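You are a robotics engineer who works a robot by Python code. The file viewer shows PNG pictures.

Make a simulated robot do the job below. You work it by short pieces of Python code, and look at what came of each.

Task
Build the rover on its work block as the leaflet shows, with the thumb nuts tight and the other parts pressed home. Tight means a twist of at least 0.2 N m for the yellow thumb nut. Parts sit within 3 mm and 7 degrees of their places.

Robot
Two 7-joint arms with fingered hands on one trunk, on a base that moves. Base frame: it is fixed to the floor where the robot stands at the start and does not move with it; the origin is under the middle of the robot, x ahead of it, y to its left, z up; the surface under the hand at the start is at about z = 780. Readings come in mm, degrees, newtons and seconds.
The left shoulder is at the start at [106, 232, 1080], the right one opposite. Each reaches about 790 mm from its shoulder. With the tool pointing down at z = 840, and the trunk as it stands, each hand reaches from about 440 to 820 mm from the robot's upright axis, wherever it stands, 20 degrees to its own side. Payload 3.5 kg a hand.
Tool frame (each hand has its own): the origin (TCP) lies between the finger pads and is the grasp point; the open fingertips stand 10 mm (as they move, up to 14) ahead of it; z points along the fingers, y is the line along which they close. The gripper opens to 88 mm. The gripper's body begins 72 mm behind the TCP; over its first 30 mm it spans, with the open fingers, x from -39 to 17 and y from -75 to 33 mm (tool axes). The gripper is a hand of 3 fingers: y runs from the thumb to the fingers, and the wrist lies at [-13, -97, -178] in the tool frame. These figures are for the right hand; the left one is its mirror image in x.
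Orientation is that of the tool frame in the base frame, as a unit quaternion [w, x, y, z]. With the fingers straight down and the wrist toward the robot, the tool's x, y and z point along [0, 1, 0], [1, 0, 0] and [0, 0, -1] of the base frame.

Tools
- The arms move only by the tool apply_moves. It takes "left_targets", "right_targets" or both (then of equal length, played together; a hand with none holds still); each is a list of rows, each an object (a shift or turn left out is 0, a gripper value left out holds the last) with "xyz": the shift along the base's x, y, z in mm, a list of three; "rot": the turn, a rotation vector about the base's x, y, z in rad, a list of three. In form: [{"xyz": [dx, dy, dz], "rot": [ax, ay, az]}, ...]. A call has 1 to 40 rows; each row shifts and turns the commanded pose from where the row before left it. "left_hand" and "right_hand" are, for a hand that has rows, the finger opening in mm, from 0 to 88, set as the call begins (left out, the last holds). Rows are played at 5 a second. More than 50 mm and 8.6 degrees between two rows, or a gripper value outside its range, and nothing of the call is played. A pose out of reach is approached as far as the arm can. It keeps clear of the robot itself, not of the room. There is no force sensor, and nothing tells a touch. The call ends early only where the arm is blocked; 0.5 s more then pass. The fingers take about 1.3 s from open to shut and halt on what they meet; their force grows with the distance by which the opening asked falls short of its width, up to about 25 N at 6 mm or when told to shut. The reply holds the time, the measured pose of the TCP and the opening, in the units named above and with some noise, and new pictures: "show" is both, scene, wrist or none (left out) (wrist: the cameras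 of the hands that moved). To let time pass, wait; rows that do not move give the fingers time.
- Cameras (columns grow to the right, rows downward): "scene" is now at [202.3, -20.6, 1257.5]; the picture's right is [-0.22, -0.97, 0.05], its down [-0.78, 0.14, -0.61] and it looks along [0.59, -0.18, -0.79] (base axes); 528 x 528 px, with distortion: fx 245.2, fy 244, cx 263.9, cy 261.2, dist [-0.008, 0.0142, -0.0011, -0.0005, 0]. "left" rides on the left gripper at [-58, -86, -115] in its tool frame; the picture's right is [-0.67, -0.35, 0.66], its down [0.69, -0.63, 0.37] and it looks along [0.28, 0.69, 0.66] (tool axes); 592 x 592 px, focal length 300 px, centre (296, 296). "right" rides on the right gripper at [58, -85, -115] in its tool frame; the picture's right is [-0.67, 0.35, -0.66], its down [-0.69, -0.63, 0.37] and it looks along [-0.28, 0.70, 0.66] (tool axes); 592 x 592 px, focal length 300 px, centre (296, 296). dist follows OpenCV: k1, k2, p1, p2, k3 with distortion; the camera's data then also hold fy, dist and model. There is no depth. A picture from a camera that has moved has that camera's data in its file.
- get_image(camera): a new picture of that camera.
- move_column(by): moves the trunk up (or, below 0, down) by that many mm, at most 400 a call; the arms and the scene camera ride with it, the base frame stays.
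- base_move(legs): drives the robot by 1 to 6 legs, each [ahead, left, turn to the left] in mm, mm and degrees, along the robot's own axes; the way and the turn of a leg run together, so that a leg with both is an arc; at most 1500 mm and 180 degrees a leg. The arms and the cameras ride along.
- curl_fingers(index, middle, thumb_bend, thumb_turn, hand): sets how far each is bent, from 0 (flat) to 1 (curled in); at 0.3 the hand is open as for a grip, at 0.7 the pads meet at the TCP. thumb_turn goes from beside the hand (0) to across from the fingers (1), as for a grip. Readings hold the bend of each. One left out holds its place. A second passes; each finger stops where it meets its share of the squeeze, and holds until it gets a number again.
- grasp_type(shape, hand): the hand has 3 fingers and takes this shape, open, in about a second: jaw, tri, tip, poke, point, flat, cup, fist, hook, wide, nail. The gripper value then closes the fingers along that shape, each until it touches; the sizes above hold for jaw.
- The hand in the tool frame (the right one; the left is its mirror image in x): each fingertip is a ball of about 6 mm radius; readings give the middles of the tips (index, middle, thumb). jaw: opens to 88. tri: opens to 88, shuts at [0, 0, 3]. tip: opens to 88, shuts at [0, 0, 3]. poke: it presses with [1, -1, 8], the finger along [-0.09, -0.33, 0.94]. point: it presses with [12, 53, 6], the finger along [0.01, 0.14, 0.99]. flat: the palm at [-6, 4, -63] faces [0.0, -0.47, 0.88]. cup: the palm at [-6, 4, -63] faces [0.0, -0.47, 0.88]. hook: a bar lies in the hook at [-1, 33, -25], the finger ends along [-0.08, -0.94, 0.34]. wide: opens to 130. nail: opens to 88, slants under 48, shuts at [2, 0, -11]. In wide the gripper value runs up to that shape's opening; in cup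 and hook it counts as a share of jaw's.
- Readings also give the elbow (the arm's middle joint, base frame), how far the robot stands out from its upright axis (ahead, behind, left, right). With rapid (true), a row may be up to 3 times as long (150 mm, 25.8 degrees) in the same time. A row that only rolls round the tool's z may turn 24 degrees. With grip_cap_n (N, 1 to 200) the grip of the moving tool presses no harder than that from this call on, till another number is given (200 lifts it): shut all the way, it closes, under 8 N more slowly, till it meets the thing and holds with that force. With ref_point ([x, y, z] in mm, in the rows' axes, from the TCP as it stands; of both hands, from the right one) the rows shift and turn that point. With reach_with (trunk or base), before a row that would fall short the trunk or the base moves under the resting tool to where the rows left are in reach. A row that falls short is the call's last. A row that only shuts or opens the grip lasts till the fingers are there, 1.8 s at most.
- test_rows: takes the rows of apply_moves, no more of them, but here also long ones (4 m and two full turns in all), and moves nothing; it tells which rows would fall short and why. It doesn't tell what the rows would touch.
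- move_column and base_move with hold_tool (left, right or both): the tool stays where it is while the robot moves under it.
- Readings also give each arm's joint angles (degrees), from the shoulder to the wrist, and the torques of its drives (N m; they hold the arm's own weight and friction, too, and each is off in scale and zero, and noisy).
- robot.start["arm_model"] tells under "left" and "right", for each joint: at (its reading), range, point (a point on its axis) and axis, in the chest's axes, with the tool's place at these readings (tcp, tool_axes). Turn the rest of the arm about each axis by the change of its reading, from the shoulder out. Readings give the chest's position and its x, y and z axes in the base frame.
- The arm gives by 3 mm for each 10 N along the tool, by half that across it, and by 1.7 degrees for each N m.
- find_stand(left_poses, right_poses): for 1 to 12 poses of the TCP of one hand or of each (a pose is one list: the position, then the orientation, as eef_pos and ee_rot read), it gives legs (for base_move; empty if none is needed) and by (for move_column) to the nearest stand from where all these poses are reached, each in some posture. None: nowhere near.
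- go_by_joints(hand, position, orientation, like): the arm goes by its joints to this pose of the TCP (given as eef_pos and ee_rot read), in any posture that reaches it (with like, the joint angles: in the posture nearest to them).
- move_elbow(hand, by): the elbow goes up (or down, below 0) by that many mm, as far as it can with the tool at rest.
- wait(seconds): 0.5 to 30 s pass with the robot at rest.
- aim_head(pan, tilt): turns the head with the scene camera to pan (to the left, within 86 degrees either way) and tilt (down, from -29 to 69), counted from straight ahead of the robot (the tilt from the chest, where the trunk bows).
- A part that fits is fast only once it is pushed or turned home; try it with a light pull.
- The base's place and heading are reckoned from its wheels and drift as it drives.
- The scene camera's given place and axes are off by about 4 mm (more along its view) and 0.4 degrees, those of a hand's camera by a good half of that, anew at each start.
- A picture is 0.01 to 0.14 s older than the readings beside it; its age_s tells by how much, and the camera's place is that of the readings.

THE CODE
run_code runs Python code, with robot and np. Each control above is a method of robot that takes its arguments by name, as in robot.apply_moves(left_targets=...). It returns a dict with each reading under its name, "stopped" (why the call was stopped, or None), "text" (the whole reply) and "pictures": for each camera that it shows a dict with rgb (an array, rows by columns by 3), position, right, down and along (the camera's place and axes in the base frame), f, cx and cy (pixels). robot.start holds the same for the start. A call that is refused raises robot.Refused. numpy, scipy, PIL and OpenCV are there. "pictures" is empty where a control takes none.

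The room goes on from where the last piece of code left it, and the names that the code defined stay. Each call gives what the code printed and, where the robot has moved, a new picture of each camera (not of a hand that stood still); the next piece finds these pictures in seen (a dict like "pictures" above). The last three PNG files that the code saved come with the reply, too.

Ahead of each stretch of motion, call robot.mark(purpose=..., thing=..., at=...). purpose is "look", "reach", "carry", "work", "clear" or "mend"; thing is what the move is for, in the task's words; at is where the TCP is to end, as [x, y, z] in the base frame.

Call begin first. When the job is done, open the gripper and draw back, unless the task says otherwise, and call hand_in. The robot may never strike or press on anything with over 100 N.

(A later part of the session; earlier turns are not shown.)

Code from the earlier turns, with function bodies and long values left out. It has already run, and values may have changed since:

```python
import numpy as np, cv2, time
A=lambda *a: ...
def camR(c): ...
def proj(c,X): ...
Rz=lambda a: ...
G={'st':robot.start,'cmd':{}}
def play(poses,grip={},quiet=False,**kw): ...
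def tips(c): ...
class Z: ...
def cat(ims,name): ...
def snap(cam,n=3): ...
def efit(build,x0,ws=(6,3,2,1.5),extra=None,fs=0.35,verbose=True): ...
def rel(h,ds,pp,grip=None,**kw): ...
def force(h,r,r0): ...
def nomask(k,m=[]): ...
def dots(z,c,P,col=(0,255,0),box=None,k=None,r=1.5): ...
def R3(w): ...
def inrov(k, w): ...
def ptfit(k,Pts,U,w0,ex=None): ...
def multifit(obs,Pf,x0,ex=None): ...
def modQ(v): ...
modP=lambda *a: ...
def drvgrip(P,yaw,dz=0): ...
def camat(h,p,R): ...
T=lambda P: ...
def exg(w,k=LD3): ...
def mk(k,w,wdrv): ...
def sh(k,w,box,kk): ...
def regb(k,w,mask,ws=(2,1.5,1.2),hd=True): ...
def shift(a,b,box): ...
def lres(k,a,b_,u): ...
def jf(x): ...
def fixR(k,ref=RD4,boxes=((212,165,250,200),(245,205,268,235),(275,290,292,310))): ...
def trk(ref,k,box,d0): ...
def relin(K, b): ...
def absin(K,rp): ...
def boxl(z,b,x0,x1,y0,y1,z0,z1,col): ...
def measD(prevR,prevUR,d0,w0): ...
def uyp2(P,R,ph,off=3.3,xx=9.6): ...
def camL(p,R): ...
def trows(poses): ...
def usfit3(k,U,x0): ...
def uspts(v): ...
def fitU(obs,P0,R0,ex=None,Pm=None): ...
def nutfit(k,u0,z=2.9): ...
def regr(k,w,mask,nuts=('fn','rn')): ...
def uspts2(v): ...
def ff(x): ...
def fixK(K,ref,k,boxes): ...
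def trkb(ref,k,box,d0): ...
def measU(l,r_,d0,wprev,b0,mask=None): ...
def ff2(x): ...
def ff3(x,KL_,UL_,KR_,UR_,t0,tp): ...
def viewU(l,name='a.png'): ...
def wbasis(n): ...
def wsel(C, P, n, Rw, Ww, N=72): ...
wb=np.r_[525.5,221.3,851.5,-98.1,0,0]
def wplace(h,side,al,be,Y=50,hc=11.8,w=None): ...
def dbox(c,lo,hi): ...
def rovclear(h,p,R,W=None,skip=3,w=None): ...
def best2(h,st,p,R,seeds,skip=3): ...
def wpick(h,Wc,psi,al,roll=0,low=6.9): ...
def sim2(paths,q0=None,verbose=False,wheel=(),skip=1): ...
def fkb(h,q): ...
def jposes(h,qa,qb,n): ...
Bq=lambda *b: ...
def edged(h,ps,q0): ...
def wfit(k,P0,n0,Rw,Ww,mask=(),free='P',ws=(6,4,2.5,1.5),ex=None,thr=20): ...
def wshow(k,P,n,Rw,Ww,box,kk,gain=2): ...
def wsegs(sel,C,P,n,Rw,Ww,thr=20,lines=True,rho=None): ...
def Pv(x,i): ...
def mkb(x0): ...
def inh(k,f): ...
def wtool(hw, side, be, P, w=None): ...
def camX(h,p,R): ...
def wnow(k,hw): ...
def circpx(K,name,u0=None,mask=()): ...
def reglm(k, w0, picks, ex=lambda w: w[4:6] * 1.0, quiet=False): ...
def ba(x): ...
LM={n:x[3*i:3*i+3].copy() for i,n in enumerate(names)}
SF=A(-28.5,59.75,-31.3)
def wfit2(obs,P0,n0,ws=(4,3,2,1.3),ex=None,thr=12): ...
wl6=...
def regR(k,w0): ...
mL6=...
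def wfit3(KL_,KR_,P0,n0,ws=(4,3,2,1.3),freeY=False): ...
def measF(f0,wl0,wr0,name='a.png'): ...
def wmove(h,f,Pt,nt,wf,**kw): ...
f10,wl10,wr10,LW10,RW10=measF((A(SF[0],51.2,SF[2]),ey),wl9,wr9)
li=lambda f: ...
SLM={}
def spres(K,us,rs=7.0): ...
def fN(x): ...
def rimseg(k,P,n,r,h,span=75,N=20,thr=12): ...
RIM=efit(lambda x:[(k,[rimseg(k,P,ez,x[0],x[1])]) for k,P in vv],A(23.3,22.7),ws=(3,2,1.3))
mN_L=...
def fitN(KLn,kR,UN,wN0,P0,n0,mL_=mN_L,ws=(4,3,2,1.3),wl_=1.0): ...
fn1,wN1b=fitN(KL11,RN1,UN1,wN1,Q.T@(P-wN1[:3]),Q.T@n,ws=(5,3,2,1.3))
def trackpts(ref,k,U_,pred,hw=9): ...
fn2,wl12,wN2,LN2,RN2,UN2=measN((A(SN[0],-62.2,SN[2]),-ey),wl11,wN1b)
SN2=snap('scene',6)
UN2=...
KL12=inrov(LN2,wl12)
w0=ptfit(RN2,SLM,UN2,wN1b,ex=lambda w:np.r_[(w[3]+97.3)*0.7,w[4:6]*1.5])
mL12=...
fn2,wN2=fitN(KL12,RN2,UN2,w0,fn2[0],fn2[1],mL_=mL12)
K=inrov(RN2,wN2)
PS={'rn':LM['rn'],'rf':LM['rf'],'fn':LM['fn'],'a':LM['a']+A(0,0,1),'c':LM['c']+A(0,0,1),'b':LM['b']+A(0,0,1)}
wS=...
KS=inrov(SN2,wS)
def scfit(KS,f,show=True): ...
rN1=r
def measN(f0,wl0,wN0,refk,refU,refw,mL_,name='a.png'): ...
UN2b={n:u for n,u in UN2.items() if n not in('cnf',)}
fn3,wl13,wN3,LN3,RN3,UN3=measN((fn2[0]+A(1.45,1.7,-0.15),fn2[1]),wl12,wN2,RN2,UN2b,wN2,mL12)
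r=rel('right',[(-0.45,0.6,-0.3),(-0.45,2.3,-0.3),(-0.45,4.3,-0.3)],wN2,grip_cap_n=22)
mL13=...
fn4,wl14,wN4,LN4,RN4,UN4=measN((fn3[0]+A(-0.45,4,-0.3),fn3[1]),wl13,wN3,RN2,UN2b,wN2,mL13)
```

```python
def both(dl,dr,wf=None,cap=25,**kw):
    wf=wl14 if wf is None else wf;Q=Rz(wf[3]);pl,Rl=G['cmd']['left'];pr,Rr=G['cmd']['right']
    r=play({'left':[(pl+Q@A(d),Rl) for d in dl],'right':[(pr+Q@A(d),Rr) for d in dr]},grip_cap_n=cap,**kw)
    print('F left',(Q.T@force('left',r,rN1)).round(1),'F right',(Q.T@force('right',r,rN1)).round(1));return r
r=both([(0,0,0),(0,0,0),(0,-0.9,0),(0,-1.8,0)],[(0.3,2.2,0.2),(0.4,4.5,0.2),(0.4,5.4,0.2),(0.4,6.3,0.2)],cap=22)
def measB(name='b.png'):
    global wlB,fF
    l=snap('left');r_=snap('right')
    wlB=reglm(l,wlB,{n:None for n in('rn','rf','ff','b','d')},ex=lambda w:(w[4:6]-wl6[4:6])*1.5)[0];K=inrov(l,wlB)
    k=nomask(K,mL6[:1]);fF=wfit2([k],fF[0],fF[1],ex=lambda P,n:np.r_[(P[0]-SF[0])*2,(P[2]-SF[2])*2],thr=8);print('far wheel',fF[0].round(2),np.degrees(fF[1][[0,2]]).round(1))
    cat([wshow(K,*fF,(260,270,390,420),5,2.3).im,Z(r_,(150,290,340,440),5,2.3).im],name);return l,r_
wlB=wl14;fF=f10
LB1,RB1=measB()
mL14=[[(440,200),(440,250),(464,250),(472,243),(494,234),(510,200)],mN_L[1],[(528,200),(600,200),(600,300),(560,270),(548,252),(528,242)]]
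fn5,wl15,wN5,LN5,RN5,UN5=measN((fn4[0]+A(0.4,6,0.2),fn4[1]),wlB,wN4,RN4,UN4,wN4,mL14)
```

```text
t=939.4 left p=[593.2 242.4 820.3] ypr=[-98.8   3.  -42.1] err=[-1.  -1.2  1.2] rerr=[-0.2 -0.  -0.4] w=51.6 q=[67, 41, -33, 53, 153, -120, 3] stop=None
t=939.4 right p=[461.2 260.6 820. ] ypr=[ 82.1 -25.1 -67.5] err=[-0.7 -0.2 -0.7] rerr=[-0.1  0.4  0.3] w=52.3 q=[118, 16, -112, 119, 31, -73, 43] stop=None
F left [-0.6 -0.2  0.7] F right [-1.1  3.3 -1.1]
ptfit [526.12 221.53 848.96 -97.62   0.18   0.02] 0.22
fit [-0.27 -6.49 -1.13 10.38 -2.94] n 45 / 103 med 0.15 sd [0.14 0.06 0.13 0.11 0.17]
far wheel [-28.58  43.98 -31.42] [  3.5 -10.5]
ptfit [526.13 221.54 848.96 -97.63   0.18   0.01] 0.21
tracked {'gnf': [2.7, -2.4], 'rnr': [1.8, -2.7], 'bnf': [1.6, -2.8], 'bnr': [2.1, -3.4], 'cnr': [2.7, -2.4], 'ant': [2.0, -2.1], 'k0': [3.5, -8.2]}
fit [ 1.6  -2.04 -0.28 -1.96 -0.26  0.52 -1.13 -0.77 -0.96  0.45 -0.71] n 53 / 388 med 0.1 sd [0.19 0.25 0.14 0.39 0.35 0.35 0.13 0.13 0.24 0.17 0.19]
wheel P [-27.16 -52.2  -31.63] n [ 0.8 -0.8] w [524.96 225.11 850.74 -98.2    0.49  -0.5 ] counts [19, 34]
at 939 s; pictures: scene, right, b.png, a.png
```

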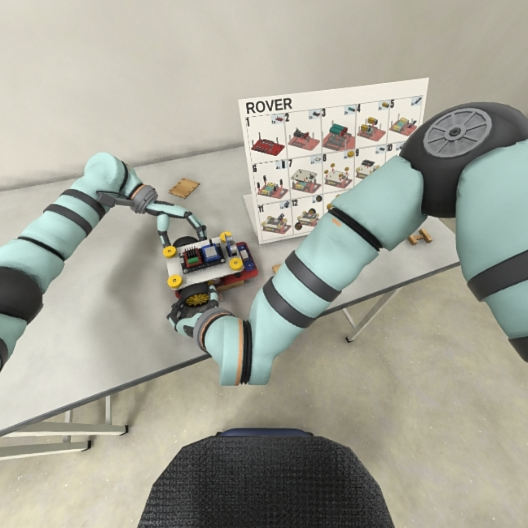

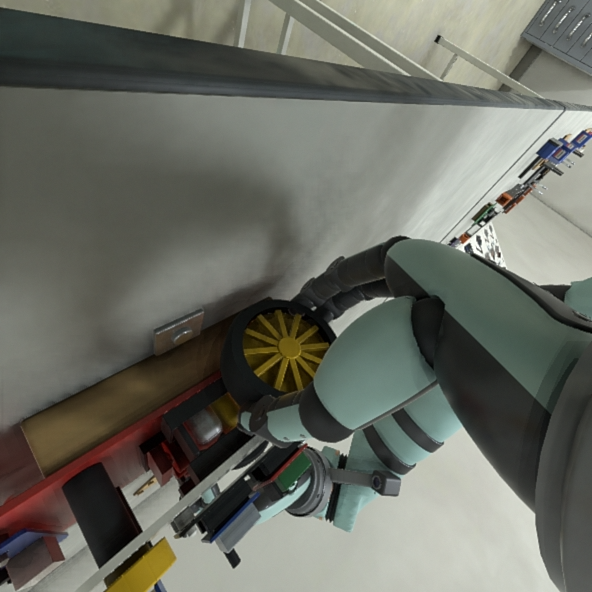

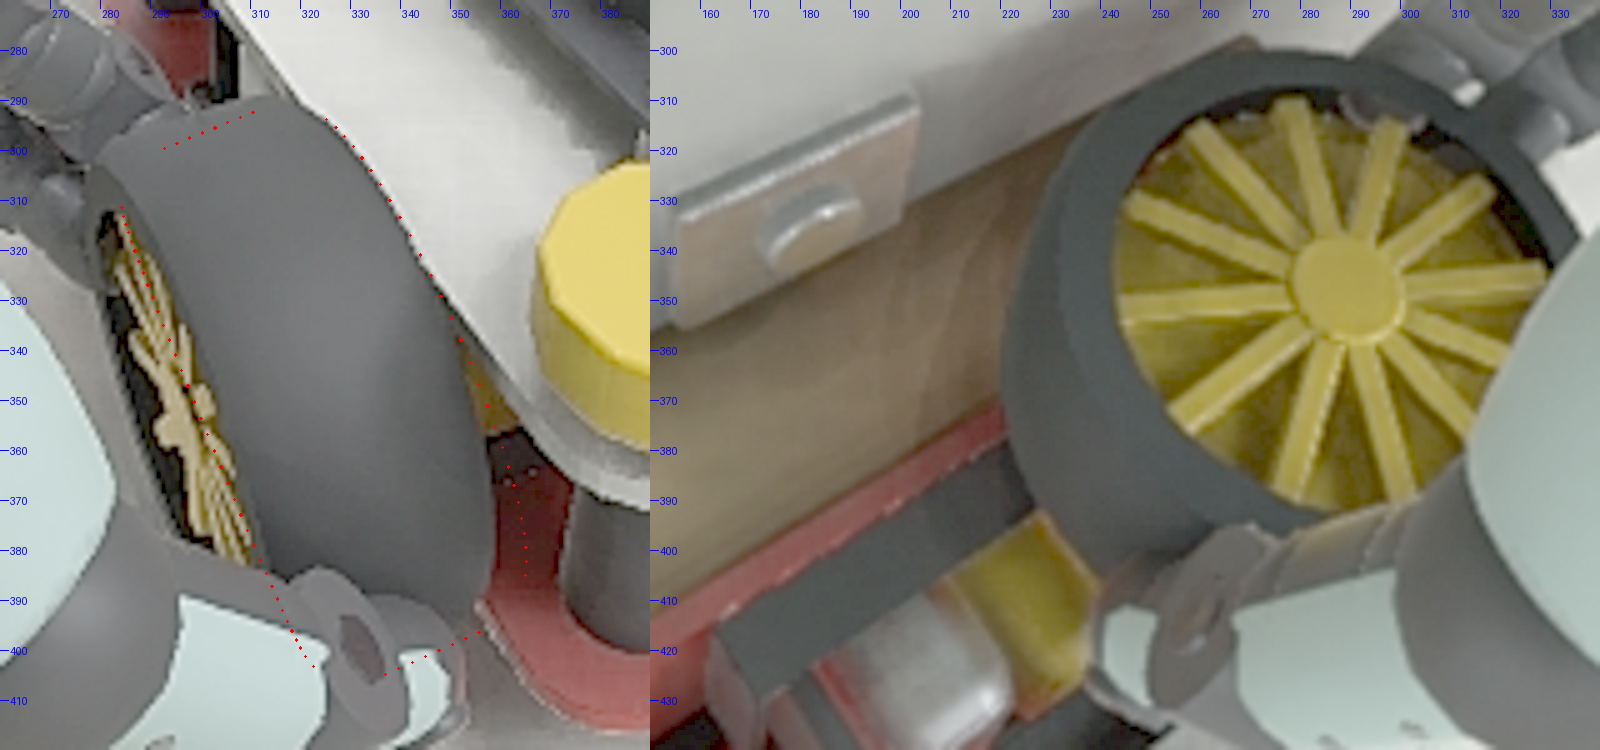

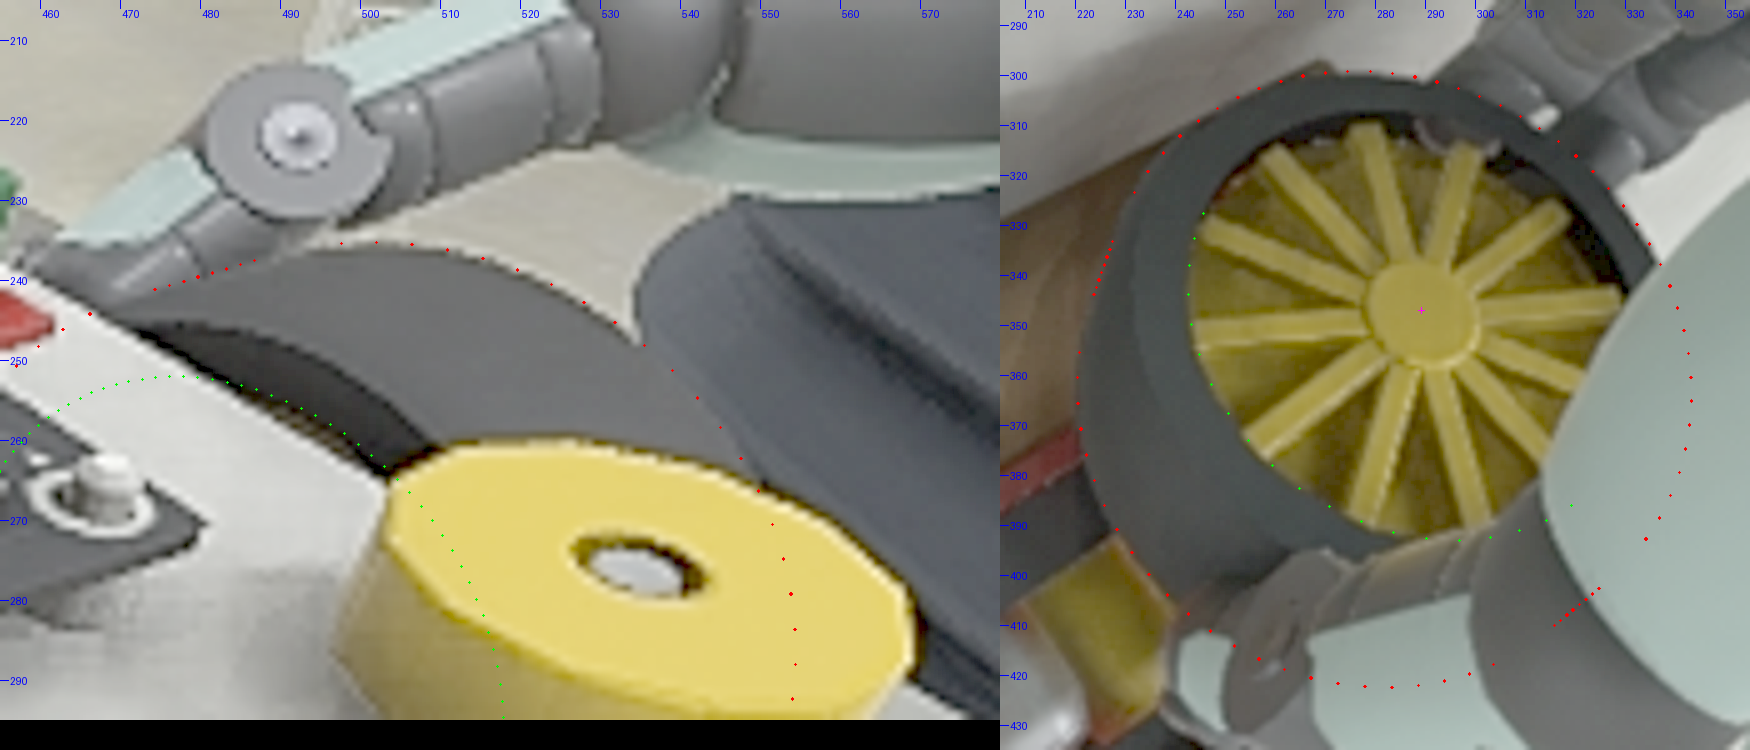

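```python
K10=inrov(LW10,wl10);C10=camR(K10);fcam=(C10.T@(f10[0]-K10['position']),C10.T@f10[1])
def farpose(l,w):
    K=inrov(l,w);C=camR(K);P=K['position']+C@fcam[0];n=C@fcam[1];d=shift(LW10,l,(280,308,316,380))
    P=P+(C[:,0]*d[0][0]+C[:,1]*d[0][1])*fcam[0][2]/300;print('far wheel',P.round(2),'in-hand shift',d);return P
farpose(LB1,wlB)
r=both([(0,-0.8,0),(0,-1.6,0),(0,-2.2,0)],[(0,0.7,0),(0,1.4,0),(0,2.0,0)])
def meas2(fprev,wNp,kp,Up):
    global wlB
    f,wlB,w,l,r_,U_=measN(fprev,wlB,wNp,kp,Up,wNp,mL14);farpose(l,wlB);return f,w,l,r_,U_
fn6,wN6,LN6,RN6,UN6=meas2(fn5,wN5,RN5,UN5)
cat([Z(LN6,(260,270,390,420),5,2.3).im,Z(RN6,(150,290,340,440),5,2.3).im],'b.png')
```

```text
far wheel [-27.8   48.7  -30.89] in-hand shift (array([-0.06,  0.31], dtype=float32), 0.911)
t=940.5 left p=[593.9 244.2 821.3] ypr=[-98.4   3.1 -42.1] err=[1.9 0.3 2.2] rerr=[-0.3  0.1 -0. ] w=51.5 q=[67, 41, -32, 54, 153, -120, 3] stop=None
t=940.5 right p=[460.9 261.1 819.5] ypr=[ 82.5 -25.2 -67.3] err=[-3.1  0.6 -1.2] rerr=[-0.2  0.6  0.5] w=52.3 q=[118, 16, -112, 119, 31, -72, 43] stop=None
F left [-1.4 -6.7 -1.1] F right [-1.3 10.  -1.4]
ptfit [527.68 222.69 849.71 -97.65   0.18  -0.  ] 0.2
tracked {'gnf': [-0.6, 2.1], 'rnr': [-0.1, 1.1], 'bnf': [-1.3, 2.4], 'bnr': [-0.8, 1.8], 'cnr': [-1.1, 2.3], 'ant': [-1.3, 2.7], 'k0': [-1.4, 1.3]}
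fit [-0.29 -1.06 -0.45  0.53 -0.08 -0.43 -0.18 -0.34  0.02  0.09 -0.01] n 54 / 388 med 0.1 sd [0.22 0.22 0.12 0.39 0.39 0.33 0.13 0.12 0.23 0.16 0.2 ]
wheel P [-27.44 -53.25 -32.09] n [ 0.9 -0.3] w [524.53 224.93 850.41 -98.18   0.58  -0.51] counts [20, 34]
far wheel [-28.05  48.75 -30.74] in-hand shift (array([-1.88,  0.79], dtype=float32), 0.877)
at 940 s; pictures: scene, a.png, b.png
```

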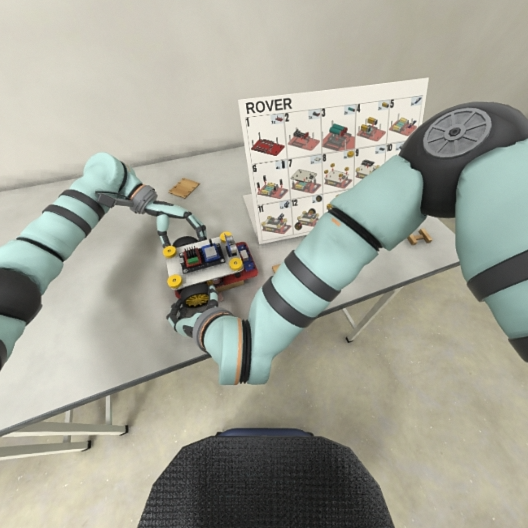

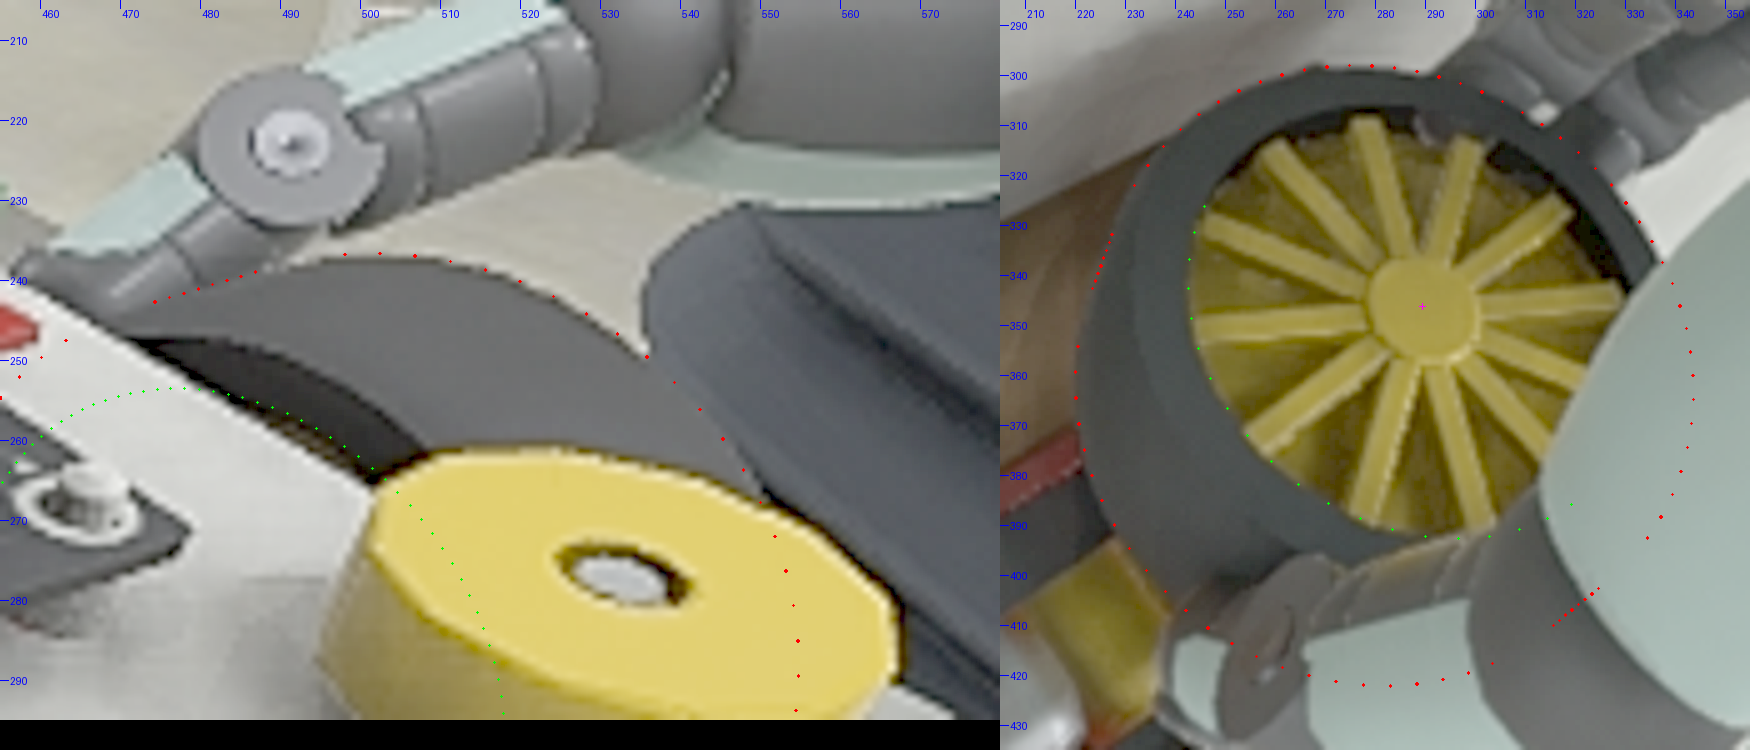

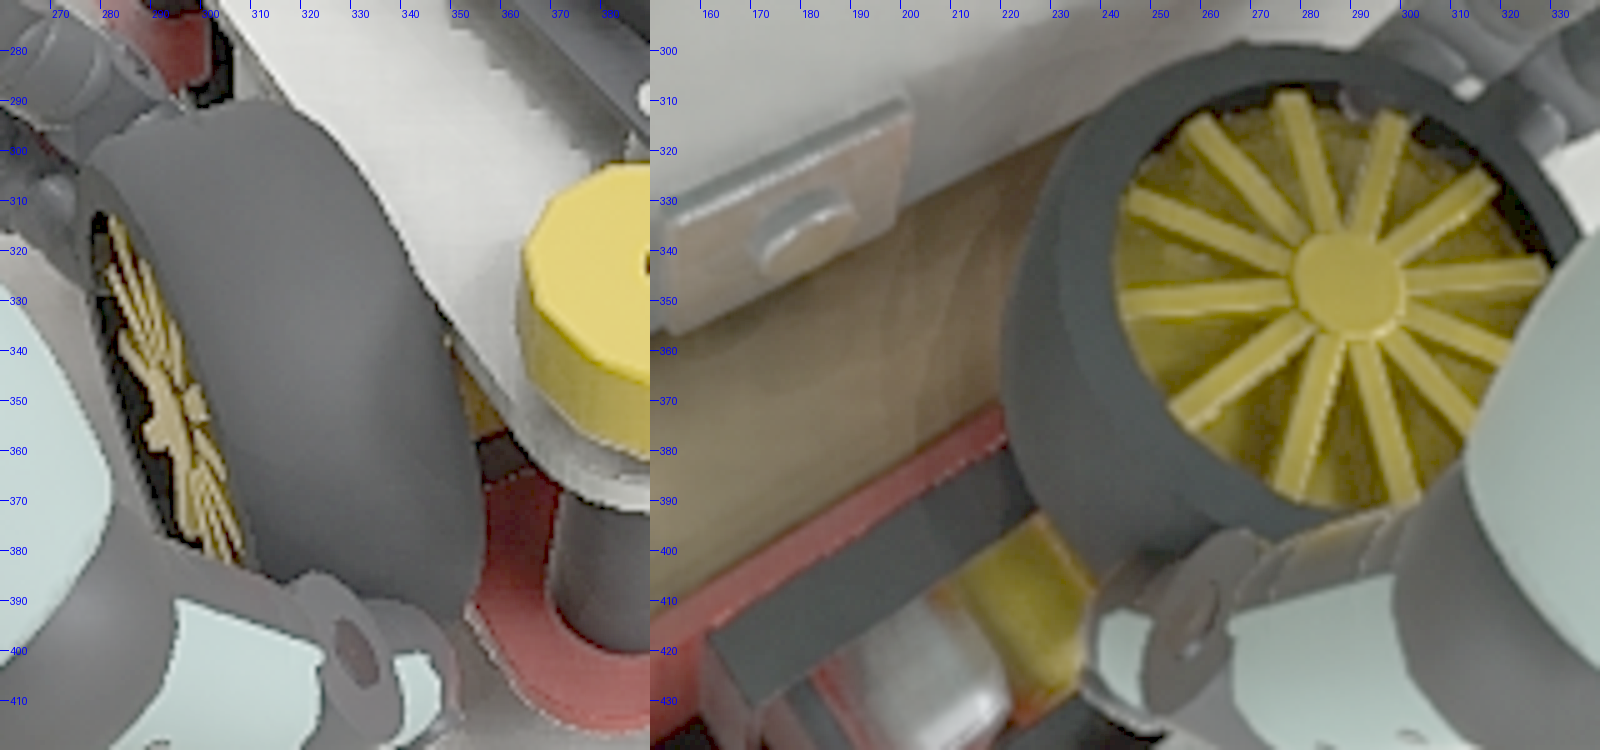

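```python
import inspect
l=snap('left');r_=snap('right');s=snap('scene')
from PIL import Image
Image.fromarray(l['rgb'].astype(np.uint8)).resize((1184,1184),Image.LANCZOS).save('a.png')
Image.fromarray(r_['rgb'].astype(np.uint8)).resize((1184,1184),Image.LANCZOS).save('b.png')
Image.fromarray(s['rgb'].astype(np.uint8)).resize((1056,1056),Image.LANCZOS).save('c.png')
for c in (l,r_):
    T=tips(c);print(c['cam'],[(R3(wlB).T@(t-wlB[:3])).round(1).tolist() for t in T])
```

```text
left [[2.6, 56.4, -25.8], [2.2, 67.4, -36.4], [-63.1, 62.4, -32.8]]
right [[-55.6, -68.8, -49.6], [-61.8, -65.3, -38.0], [1.3, -69.6, -17.2]]
at 940 s; pictures: a.png, b.png, c.png
```

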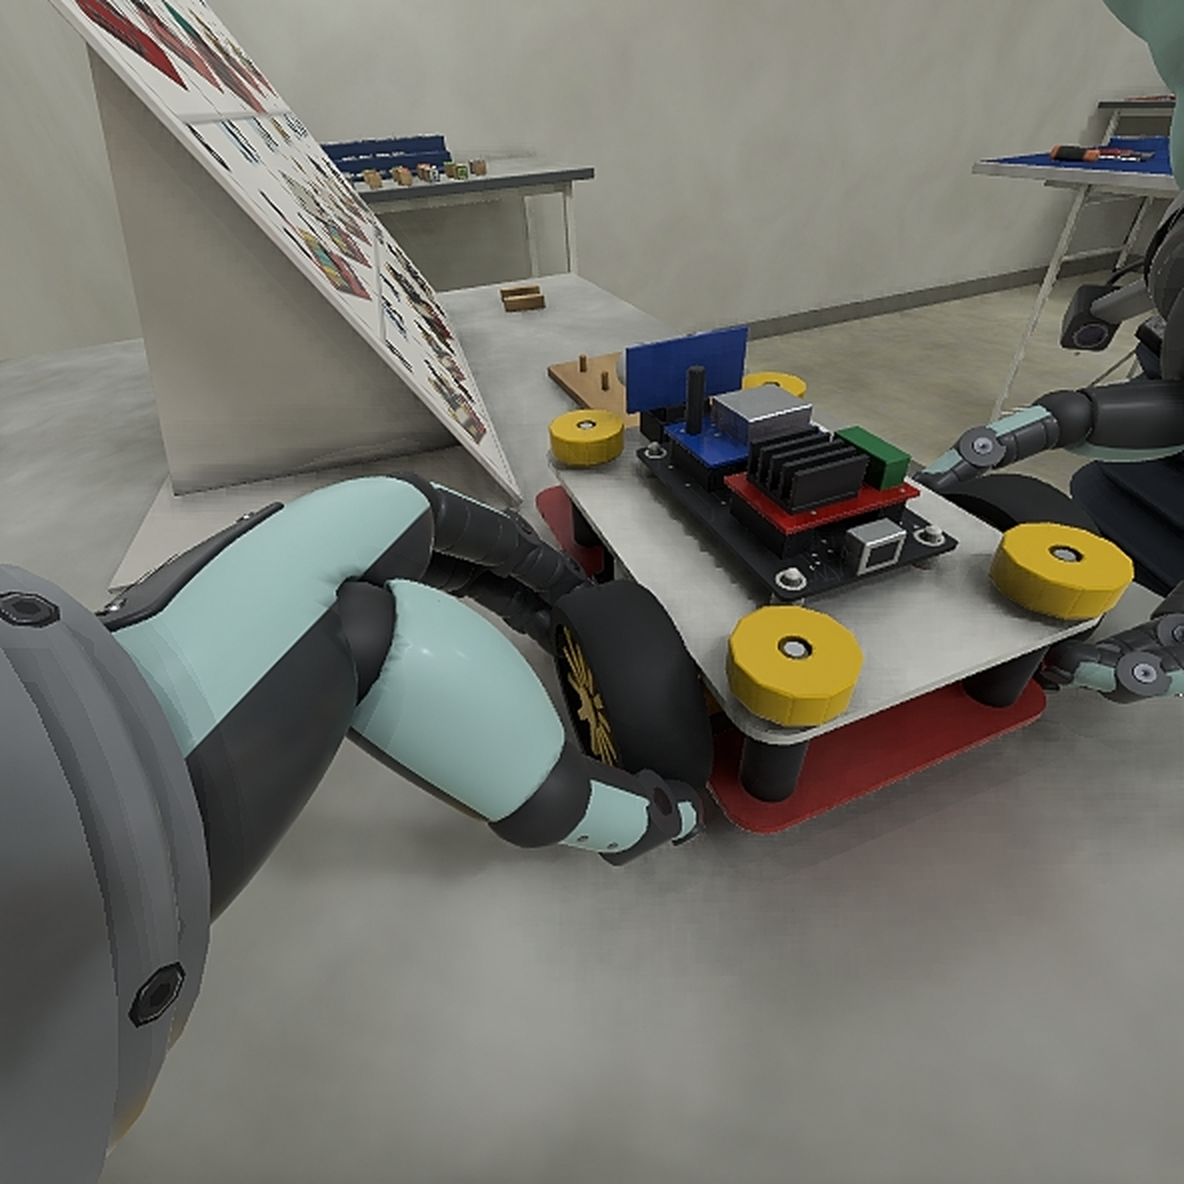

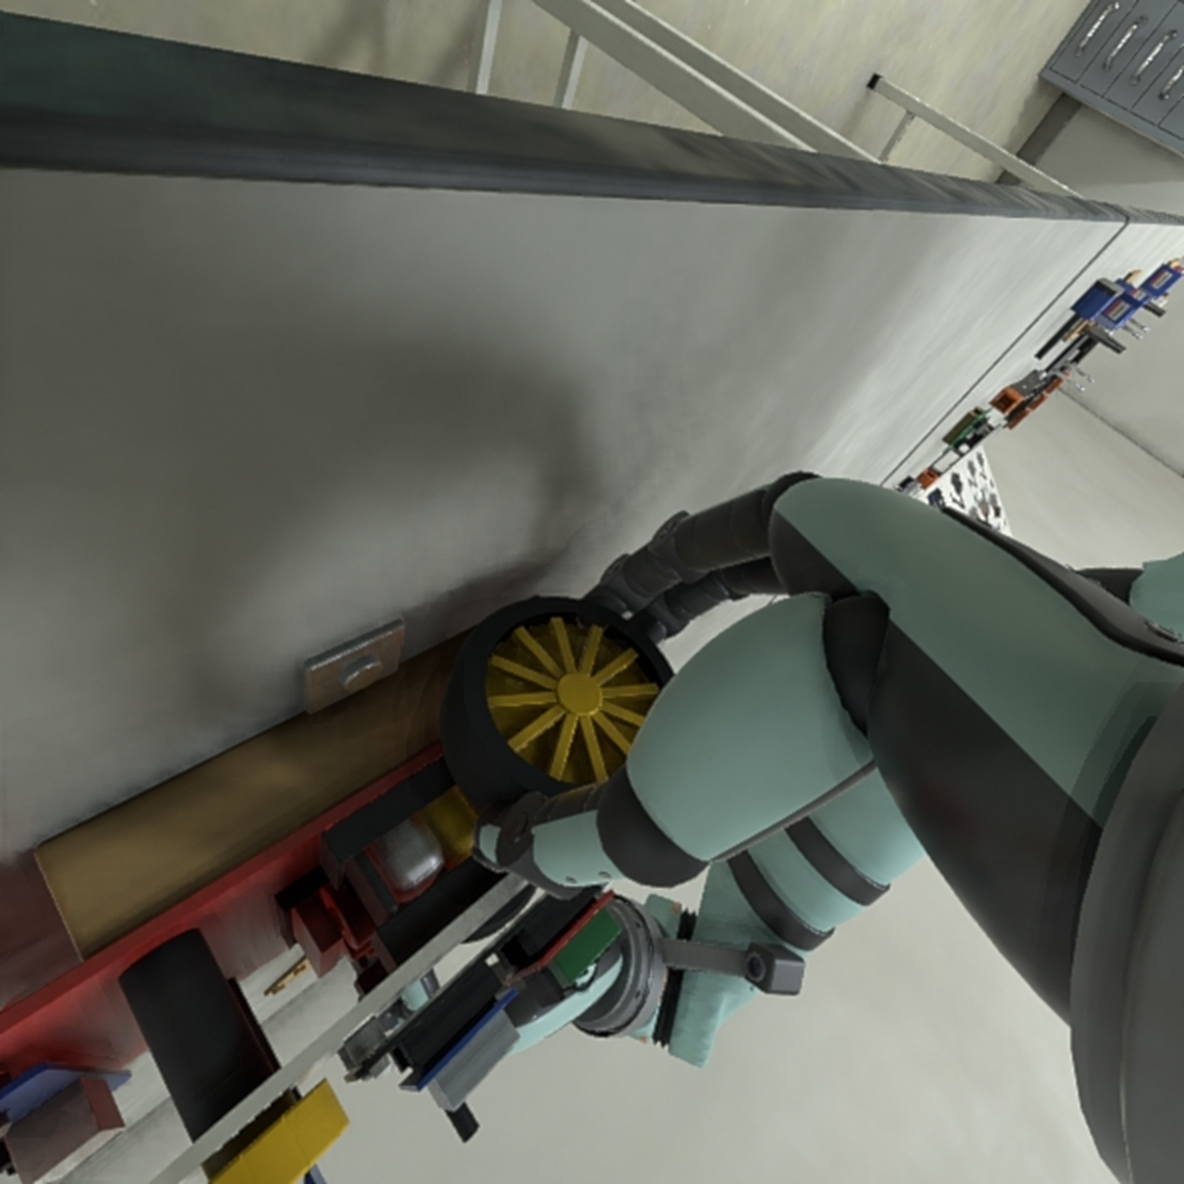

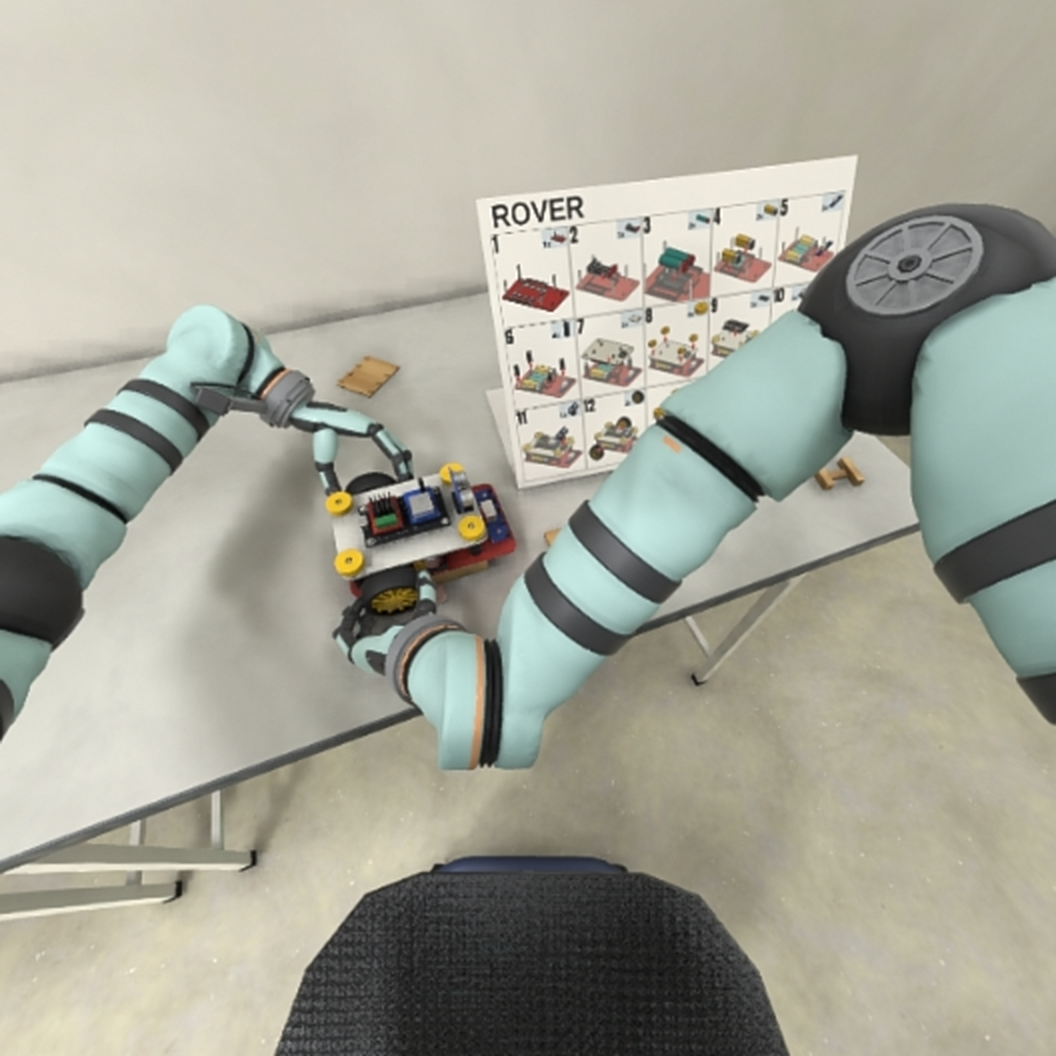

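```python
robot.mark(purpose='work',thing='wheels',at=[float(x) for x in G['cmd']['right'][0]])
r=both([(0,-1,0),(0,-2,0),(0,-2,0)],[(0,0.8,0),(0,1.6,0),(0,1.6,0)])
fn7,wN7,LN7,RN7,UN7=meas2(fn6,wN6,RN6,UN6)
print(wlB.round(2),wN7.round(2))
```

```text
t=941.6 left p=[592.3 243.6 821.1] ypr=[-98.3   3.2 -42.1] err=[ 2.2 -0.4  2. ] rerr=[-0.4  0.   0. ] w=52.7 q=[67, 41, -32, 54, 153, -120, 3] stop=None
t=941.6 right p=[463. 261. 820.] ypr=[ 82.  -24.9 -67.7] err=[-2.5  0.7 -0.7] rerr=[0.  0.1 0.3] w=51.4 q=[118, 16, -112, 119, 31, -73, 43] stop=None
F left [-0.1 -9.9 -2.5] F right [-2.4 13.2 -1.6]
ptfit [527.29 221.91 849.7  -97.6    0.15   0.02] 0.32
tracked {'gnf': [0.4, -2.0], 'bnf': [0.6, -0.5], 'bnr': [0.5, -0.6], 'cnr': [0.5, -1.8], 'ant': [0.4, -1.1], 'k0': [3.7, -3.0]}
fit [-1.09  2.38  1.25  0.25  1.03 -1.47 -0.21  0.02  0.72 -0.39  0.39] n 55 / 388 med 0.08 sd [0.31 0.51 0.27 0.4  0.54 0.6  0.13 0.15 0.37 0.18 0.24]
wheel P [-28.53 -50.87 -30.83] n [-0.1 -0.1] w [523.06 224.72 850.43 -97.47   0.19  -0.12] counts [21, 34]
far wheel [-27.88  48.59 -31.12] in-hand shift (array([-3.93,  1.37], dtype=float32), 0.821)
[527.29 221.91 849.7  -97.6    0.15   0.02] [523.06 224.72 850.43 -97.47   0.19  -0.12]
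at 942 s; pictures: scene, a.png
```

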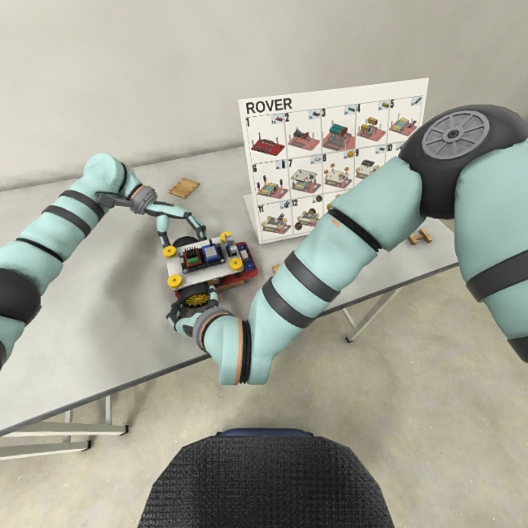

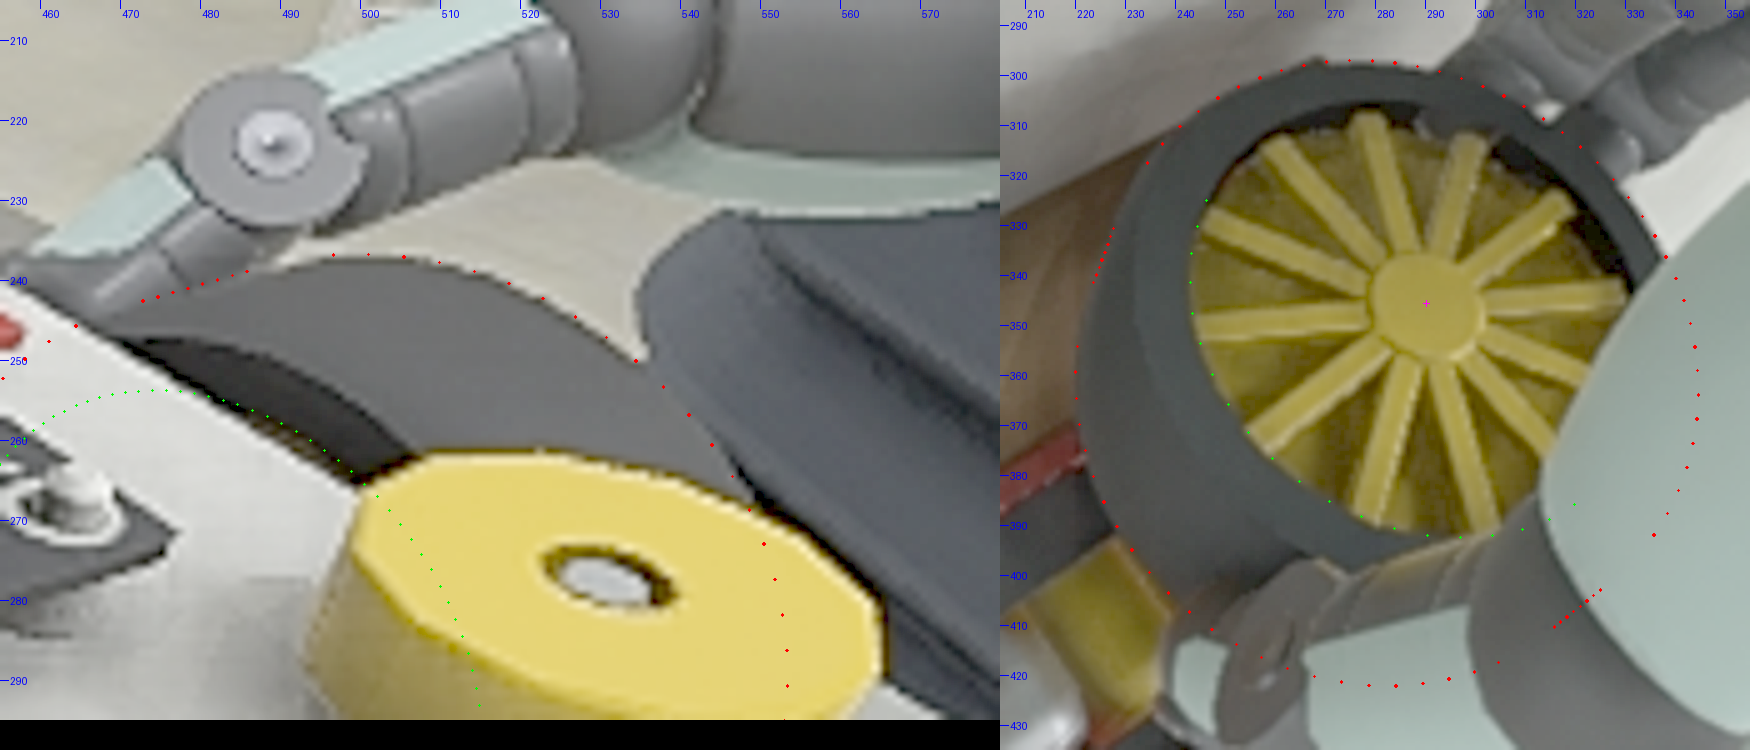

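```python
r=both([(0,-1.2,0),(0,-1.2,0)],[(0,1.2,0),(0,1.2,0)])
fn8,wN8,LN8,RN8,UN8=meas2(fn7,wN7,RN7,UN7)
print(wlB.round(2),wN8.round(2))
for nm,(a,b) in {'5-6':(LN5,LN6),'6-7':(LN6,LN7),'7-8':(LN7,LN8)}.items():
    print(nm,'wheel edge',shift(a,b,(490,228,532,258)),'nut',shift(a,b,(505,266,560,295)))
```

```text
t=942.5 left p=[590.8 243.8 821.6] ypr=[-98.6   3.1 -42.2] err=[ 1.9 -0.5  2.5] rerr=[-0.3  0.1 -0.2] w=51.7 q=[66, 42, -32, 55, 153, -119, 3] stop=None
t=942.5 right p=[463.1 261.  820.2] ypr=[ 82.  -24.9 -67.7] err=[-3.6  0.8 -0.5] rerr=[0.  0.2 0.2] w=52.8 q=[118, 16, -112, 119, 31, -73, 43] stop=None
F left [ -1.4 -11.   -0.1] F right [-2.5 14.1 -1.1]
ptfit [526.63 221.78 849.86 -97.74   0.17  -0.02] 0.19
tracked {'gnf': [0.3, -0.2], 'bnf': [0.2, -0.7], 'bnr': [-0.1, -0.4], 'cnr': [0.2, -0.2], 'ant': [0.3, -0.7], 'k0': [-1.8, 0.5]}
fit [ 0.45 -0.26 -0.06 -0.06  0.32  0.03  0.11  0.12  0.15  0.18 -0.07] n 51 / 388 med 0.07 sd [0.32 0.53 0.29 0.44 0.49 0.63 0.13 0.16 0.36 0.18 0.24]
wheel P [-28.09 -51.14 -30.89] n [-0.4 -0.1] w [523.09 224.83 850.55 -97.32   0.37  -0.19] counts [19, 32]
far wheel [-28.08  48.51 -30.93] in-hand shift (array([-5.45,  1.94], dtype=float32), 0.811)
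[526.63 221.78 849.86 -97.74   0.17  -0.02] [523.09 224.83 850.55 -97.32   0.37  -0.19]
5-6 wheel edge (array([-0.74,  1.01], dtype=float32), 0.98) nut (array([-2.05,  1.04], dtype=float32), 0.993)
6-7 wheel edge (array([-1.88,  0.17], dtype=float32), 0.988) nut (array([-1.95,  0.42], dtype=float32), 0.958)
7-8 wheel edge (array([-1.76,  0.59], dtype=float32), 0.977) nut (array([-2.51,  0.69], dtype=float32), 0.965)
at 942 s; pictures: scene, a.png
```

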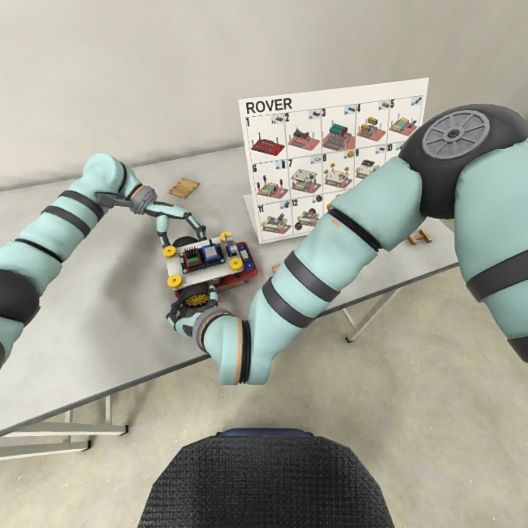

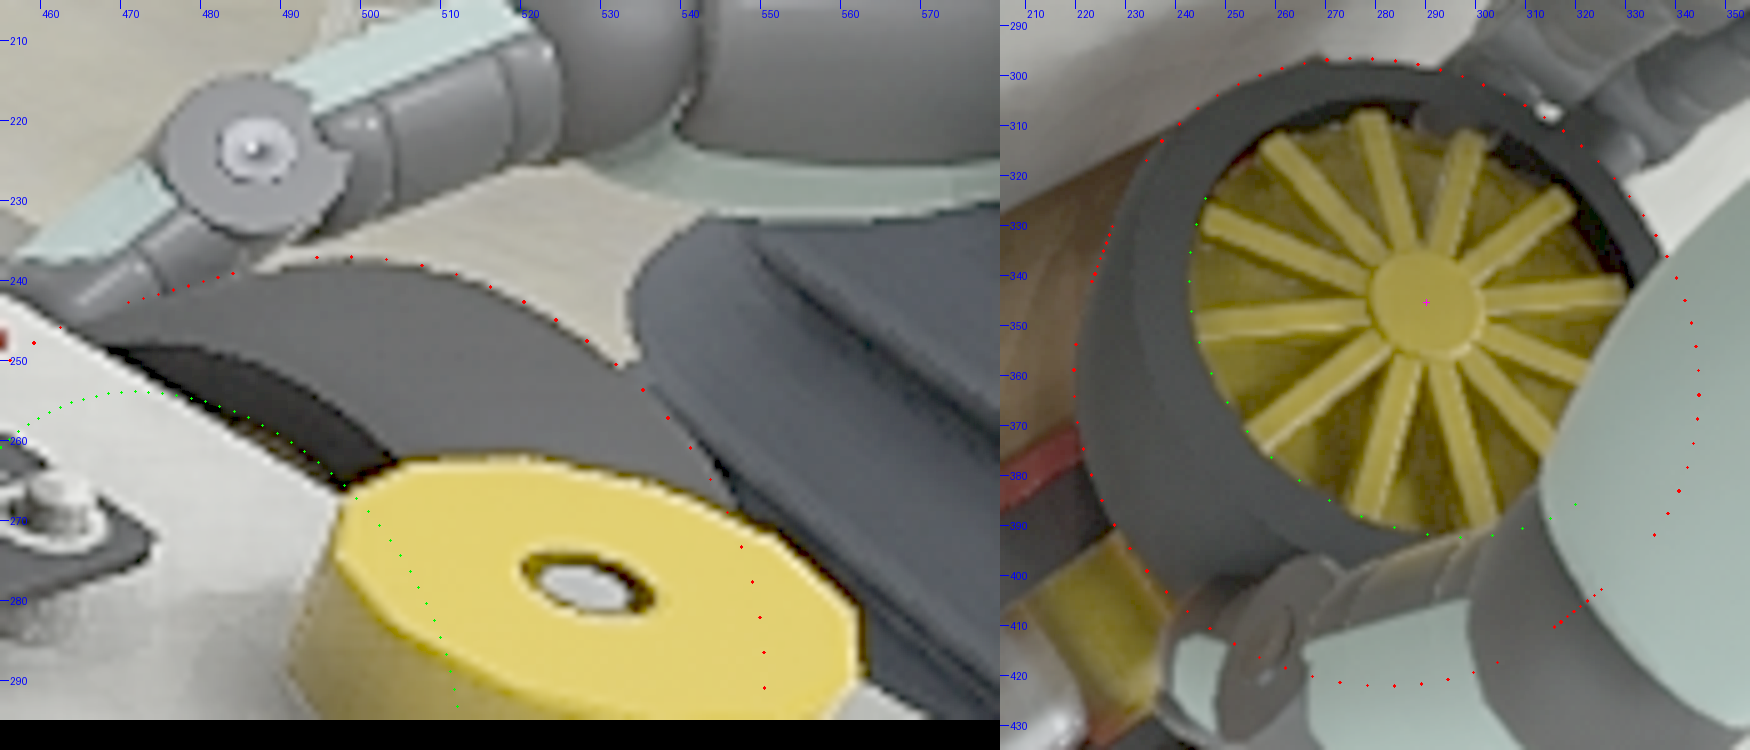

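```python
robot.mark(purpose='work',thing='wheels',at=[float(x) for x in G['cmd']['right'][0]+Rz(wl14[3])@A(0,-5,0)])
r=both([(0,1.6,0),(0,3.2,0),(0,4.2,0),(0,4.2,0)],[(0,-1.9,0),(0,-3.8,0),(0,-5,0),(0,-5,0)])
fn9,wN9,LN9,RN9,UN9=meas2(fn8,wN8,RN8,UN8)
print(wlB.round(2),wN9.round(2))
for nm,(a,b) in {'8-9':(LN8,LN9)}.items():
    print(nm,'wheel edge',shift(a,b,(490,228,532,258)),'nut',shift(a,b,(505,266,560,295)))
```

```text
t=943.8 left p=[592.9 242.6 820.9] ypr=[-98.5   2.9 -42.1] err=[-0.2 -1.1  1.8] rerr=[-0.1  0.  -0.1] w=51.6 q=[67, 41, -33, 54, 153, -120, 3] stop=None
t=943.8 right p=[461.  261.2 819.6] ypr=[ 81.9 -24.8 -67.6] err=[-0.8  0.4 -1.1] rerr=[0.1 0.2 0.1] w=52.5 q=[118, 16, -112, 119, 31, -73, 43] stop=None
F left [-0.  -2.7 -1.6] F right [ 0.2  4.3 -0.1]
ptfit [526.04 221.07 849.9  -97.68   0.19   0.02] 0.29
tracked {'gnf': [-0.9, -0.6], 'bnf': [0.0, -0.3], 'bnr': [-0.3, -0.2], 'cnr': [-0.6, -1.0], 'ant': [-0.2, -0.5], 'k0': [0.4, 0.9]}
fit [-0.58  1.17  0.58  0.01 -0.05 -2.35  0.01 -1.04  0.04 -0.06  0.05] n 52 / 388 med 0.1 sd [0.31 0.49 0.26 0.41 0.48 0.56 0.13 0.14 0.35 0.17 0.24]
wheel P [-28.67 -49.97 -30.31] n [-0.4 -0.1] w [520.74 224.85 849.51 -97.28   0.31  -0.15] counts [19, 33]
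far wheel [-28.07  49.34 -31.2 ] in-hand shift (array([-2.09,  0.45], dtype=float32), 0.832)
[526.04 221.07 849.9  -97.68   0.19   0.02] [520.74 224.85 849.51 -97.28   0.31  -0.15]
8-9 wheel edge (array([ 4.96, -1.88], dtype=float32), 0.985) nut (array([ 5.57, -2.42], dtype=float32), 0.928)
at 944 s; pictures: scene, a.png
```

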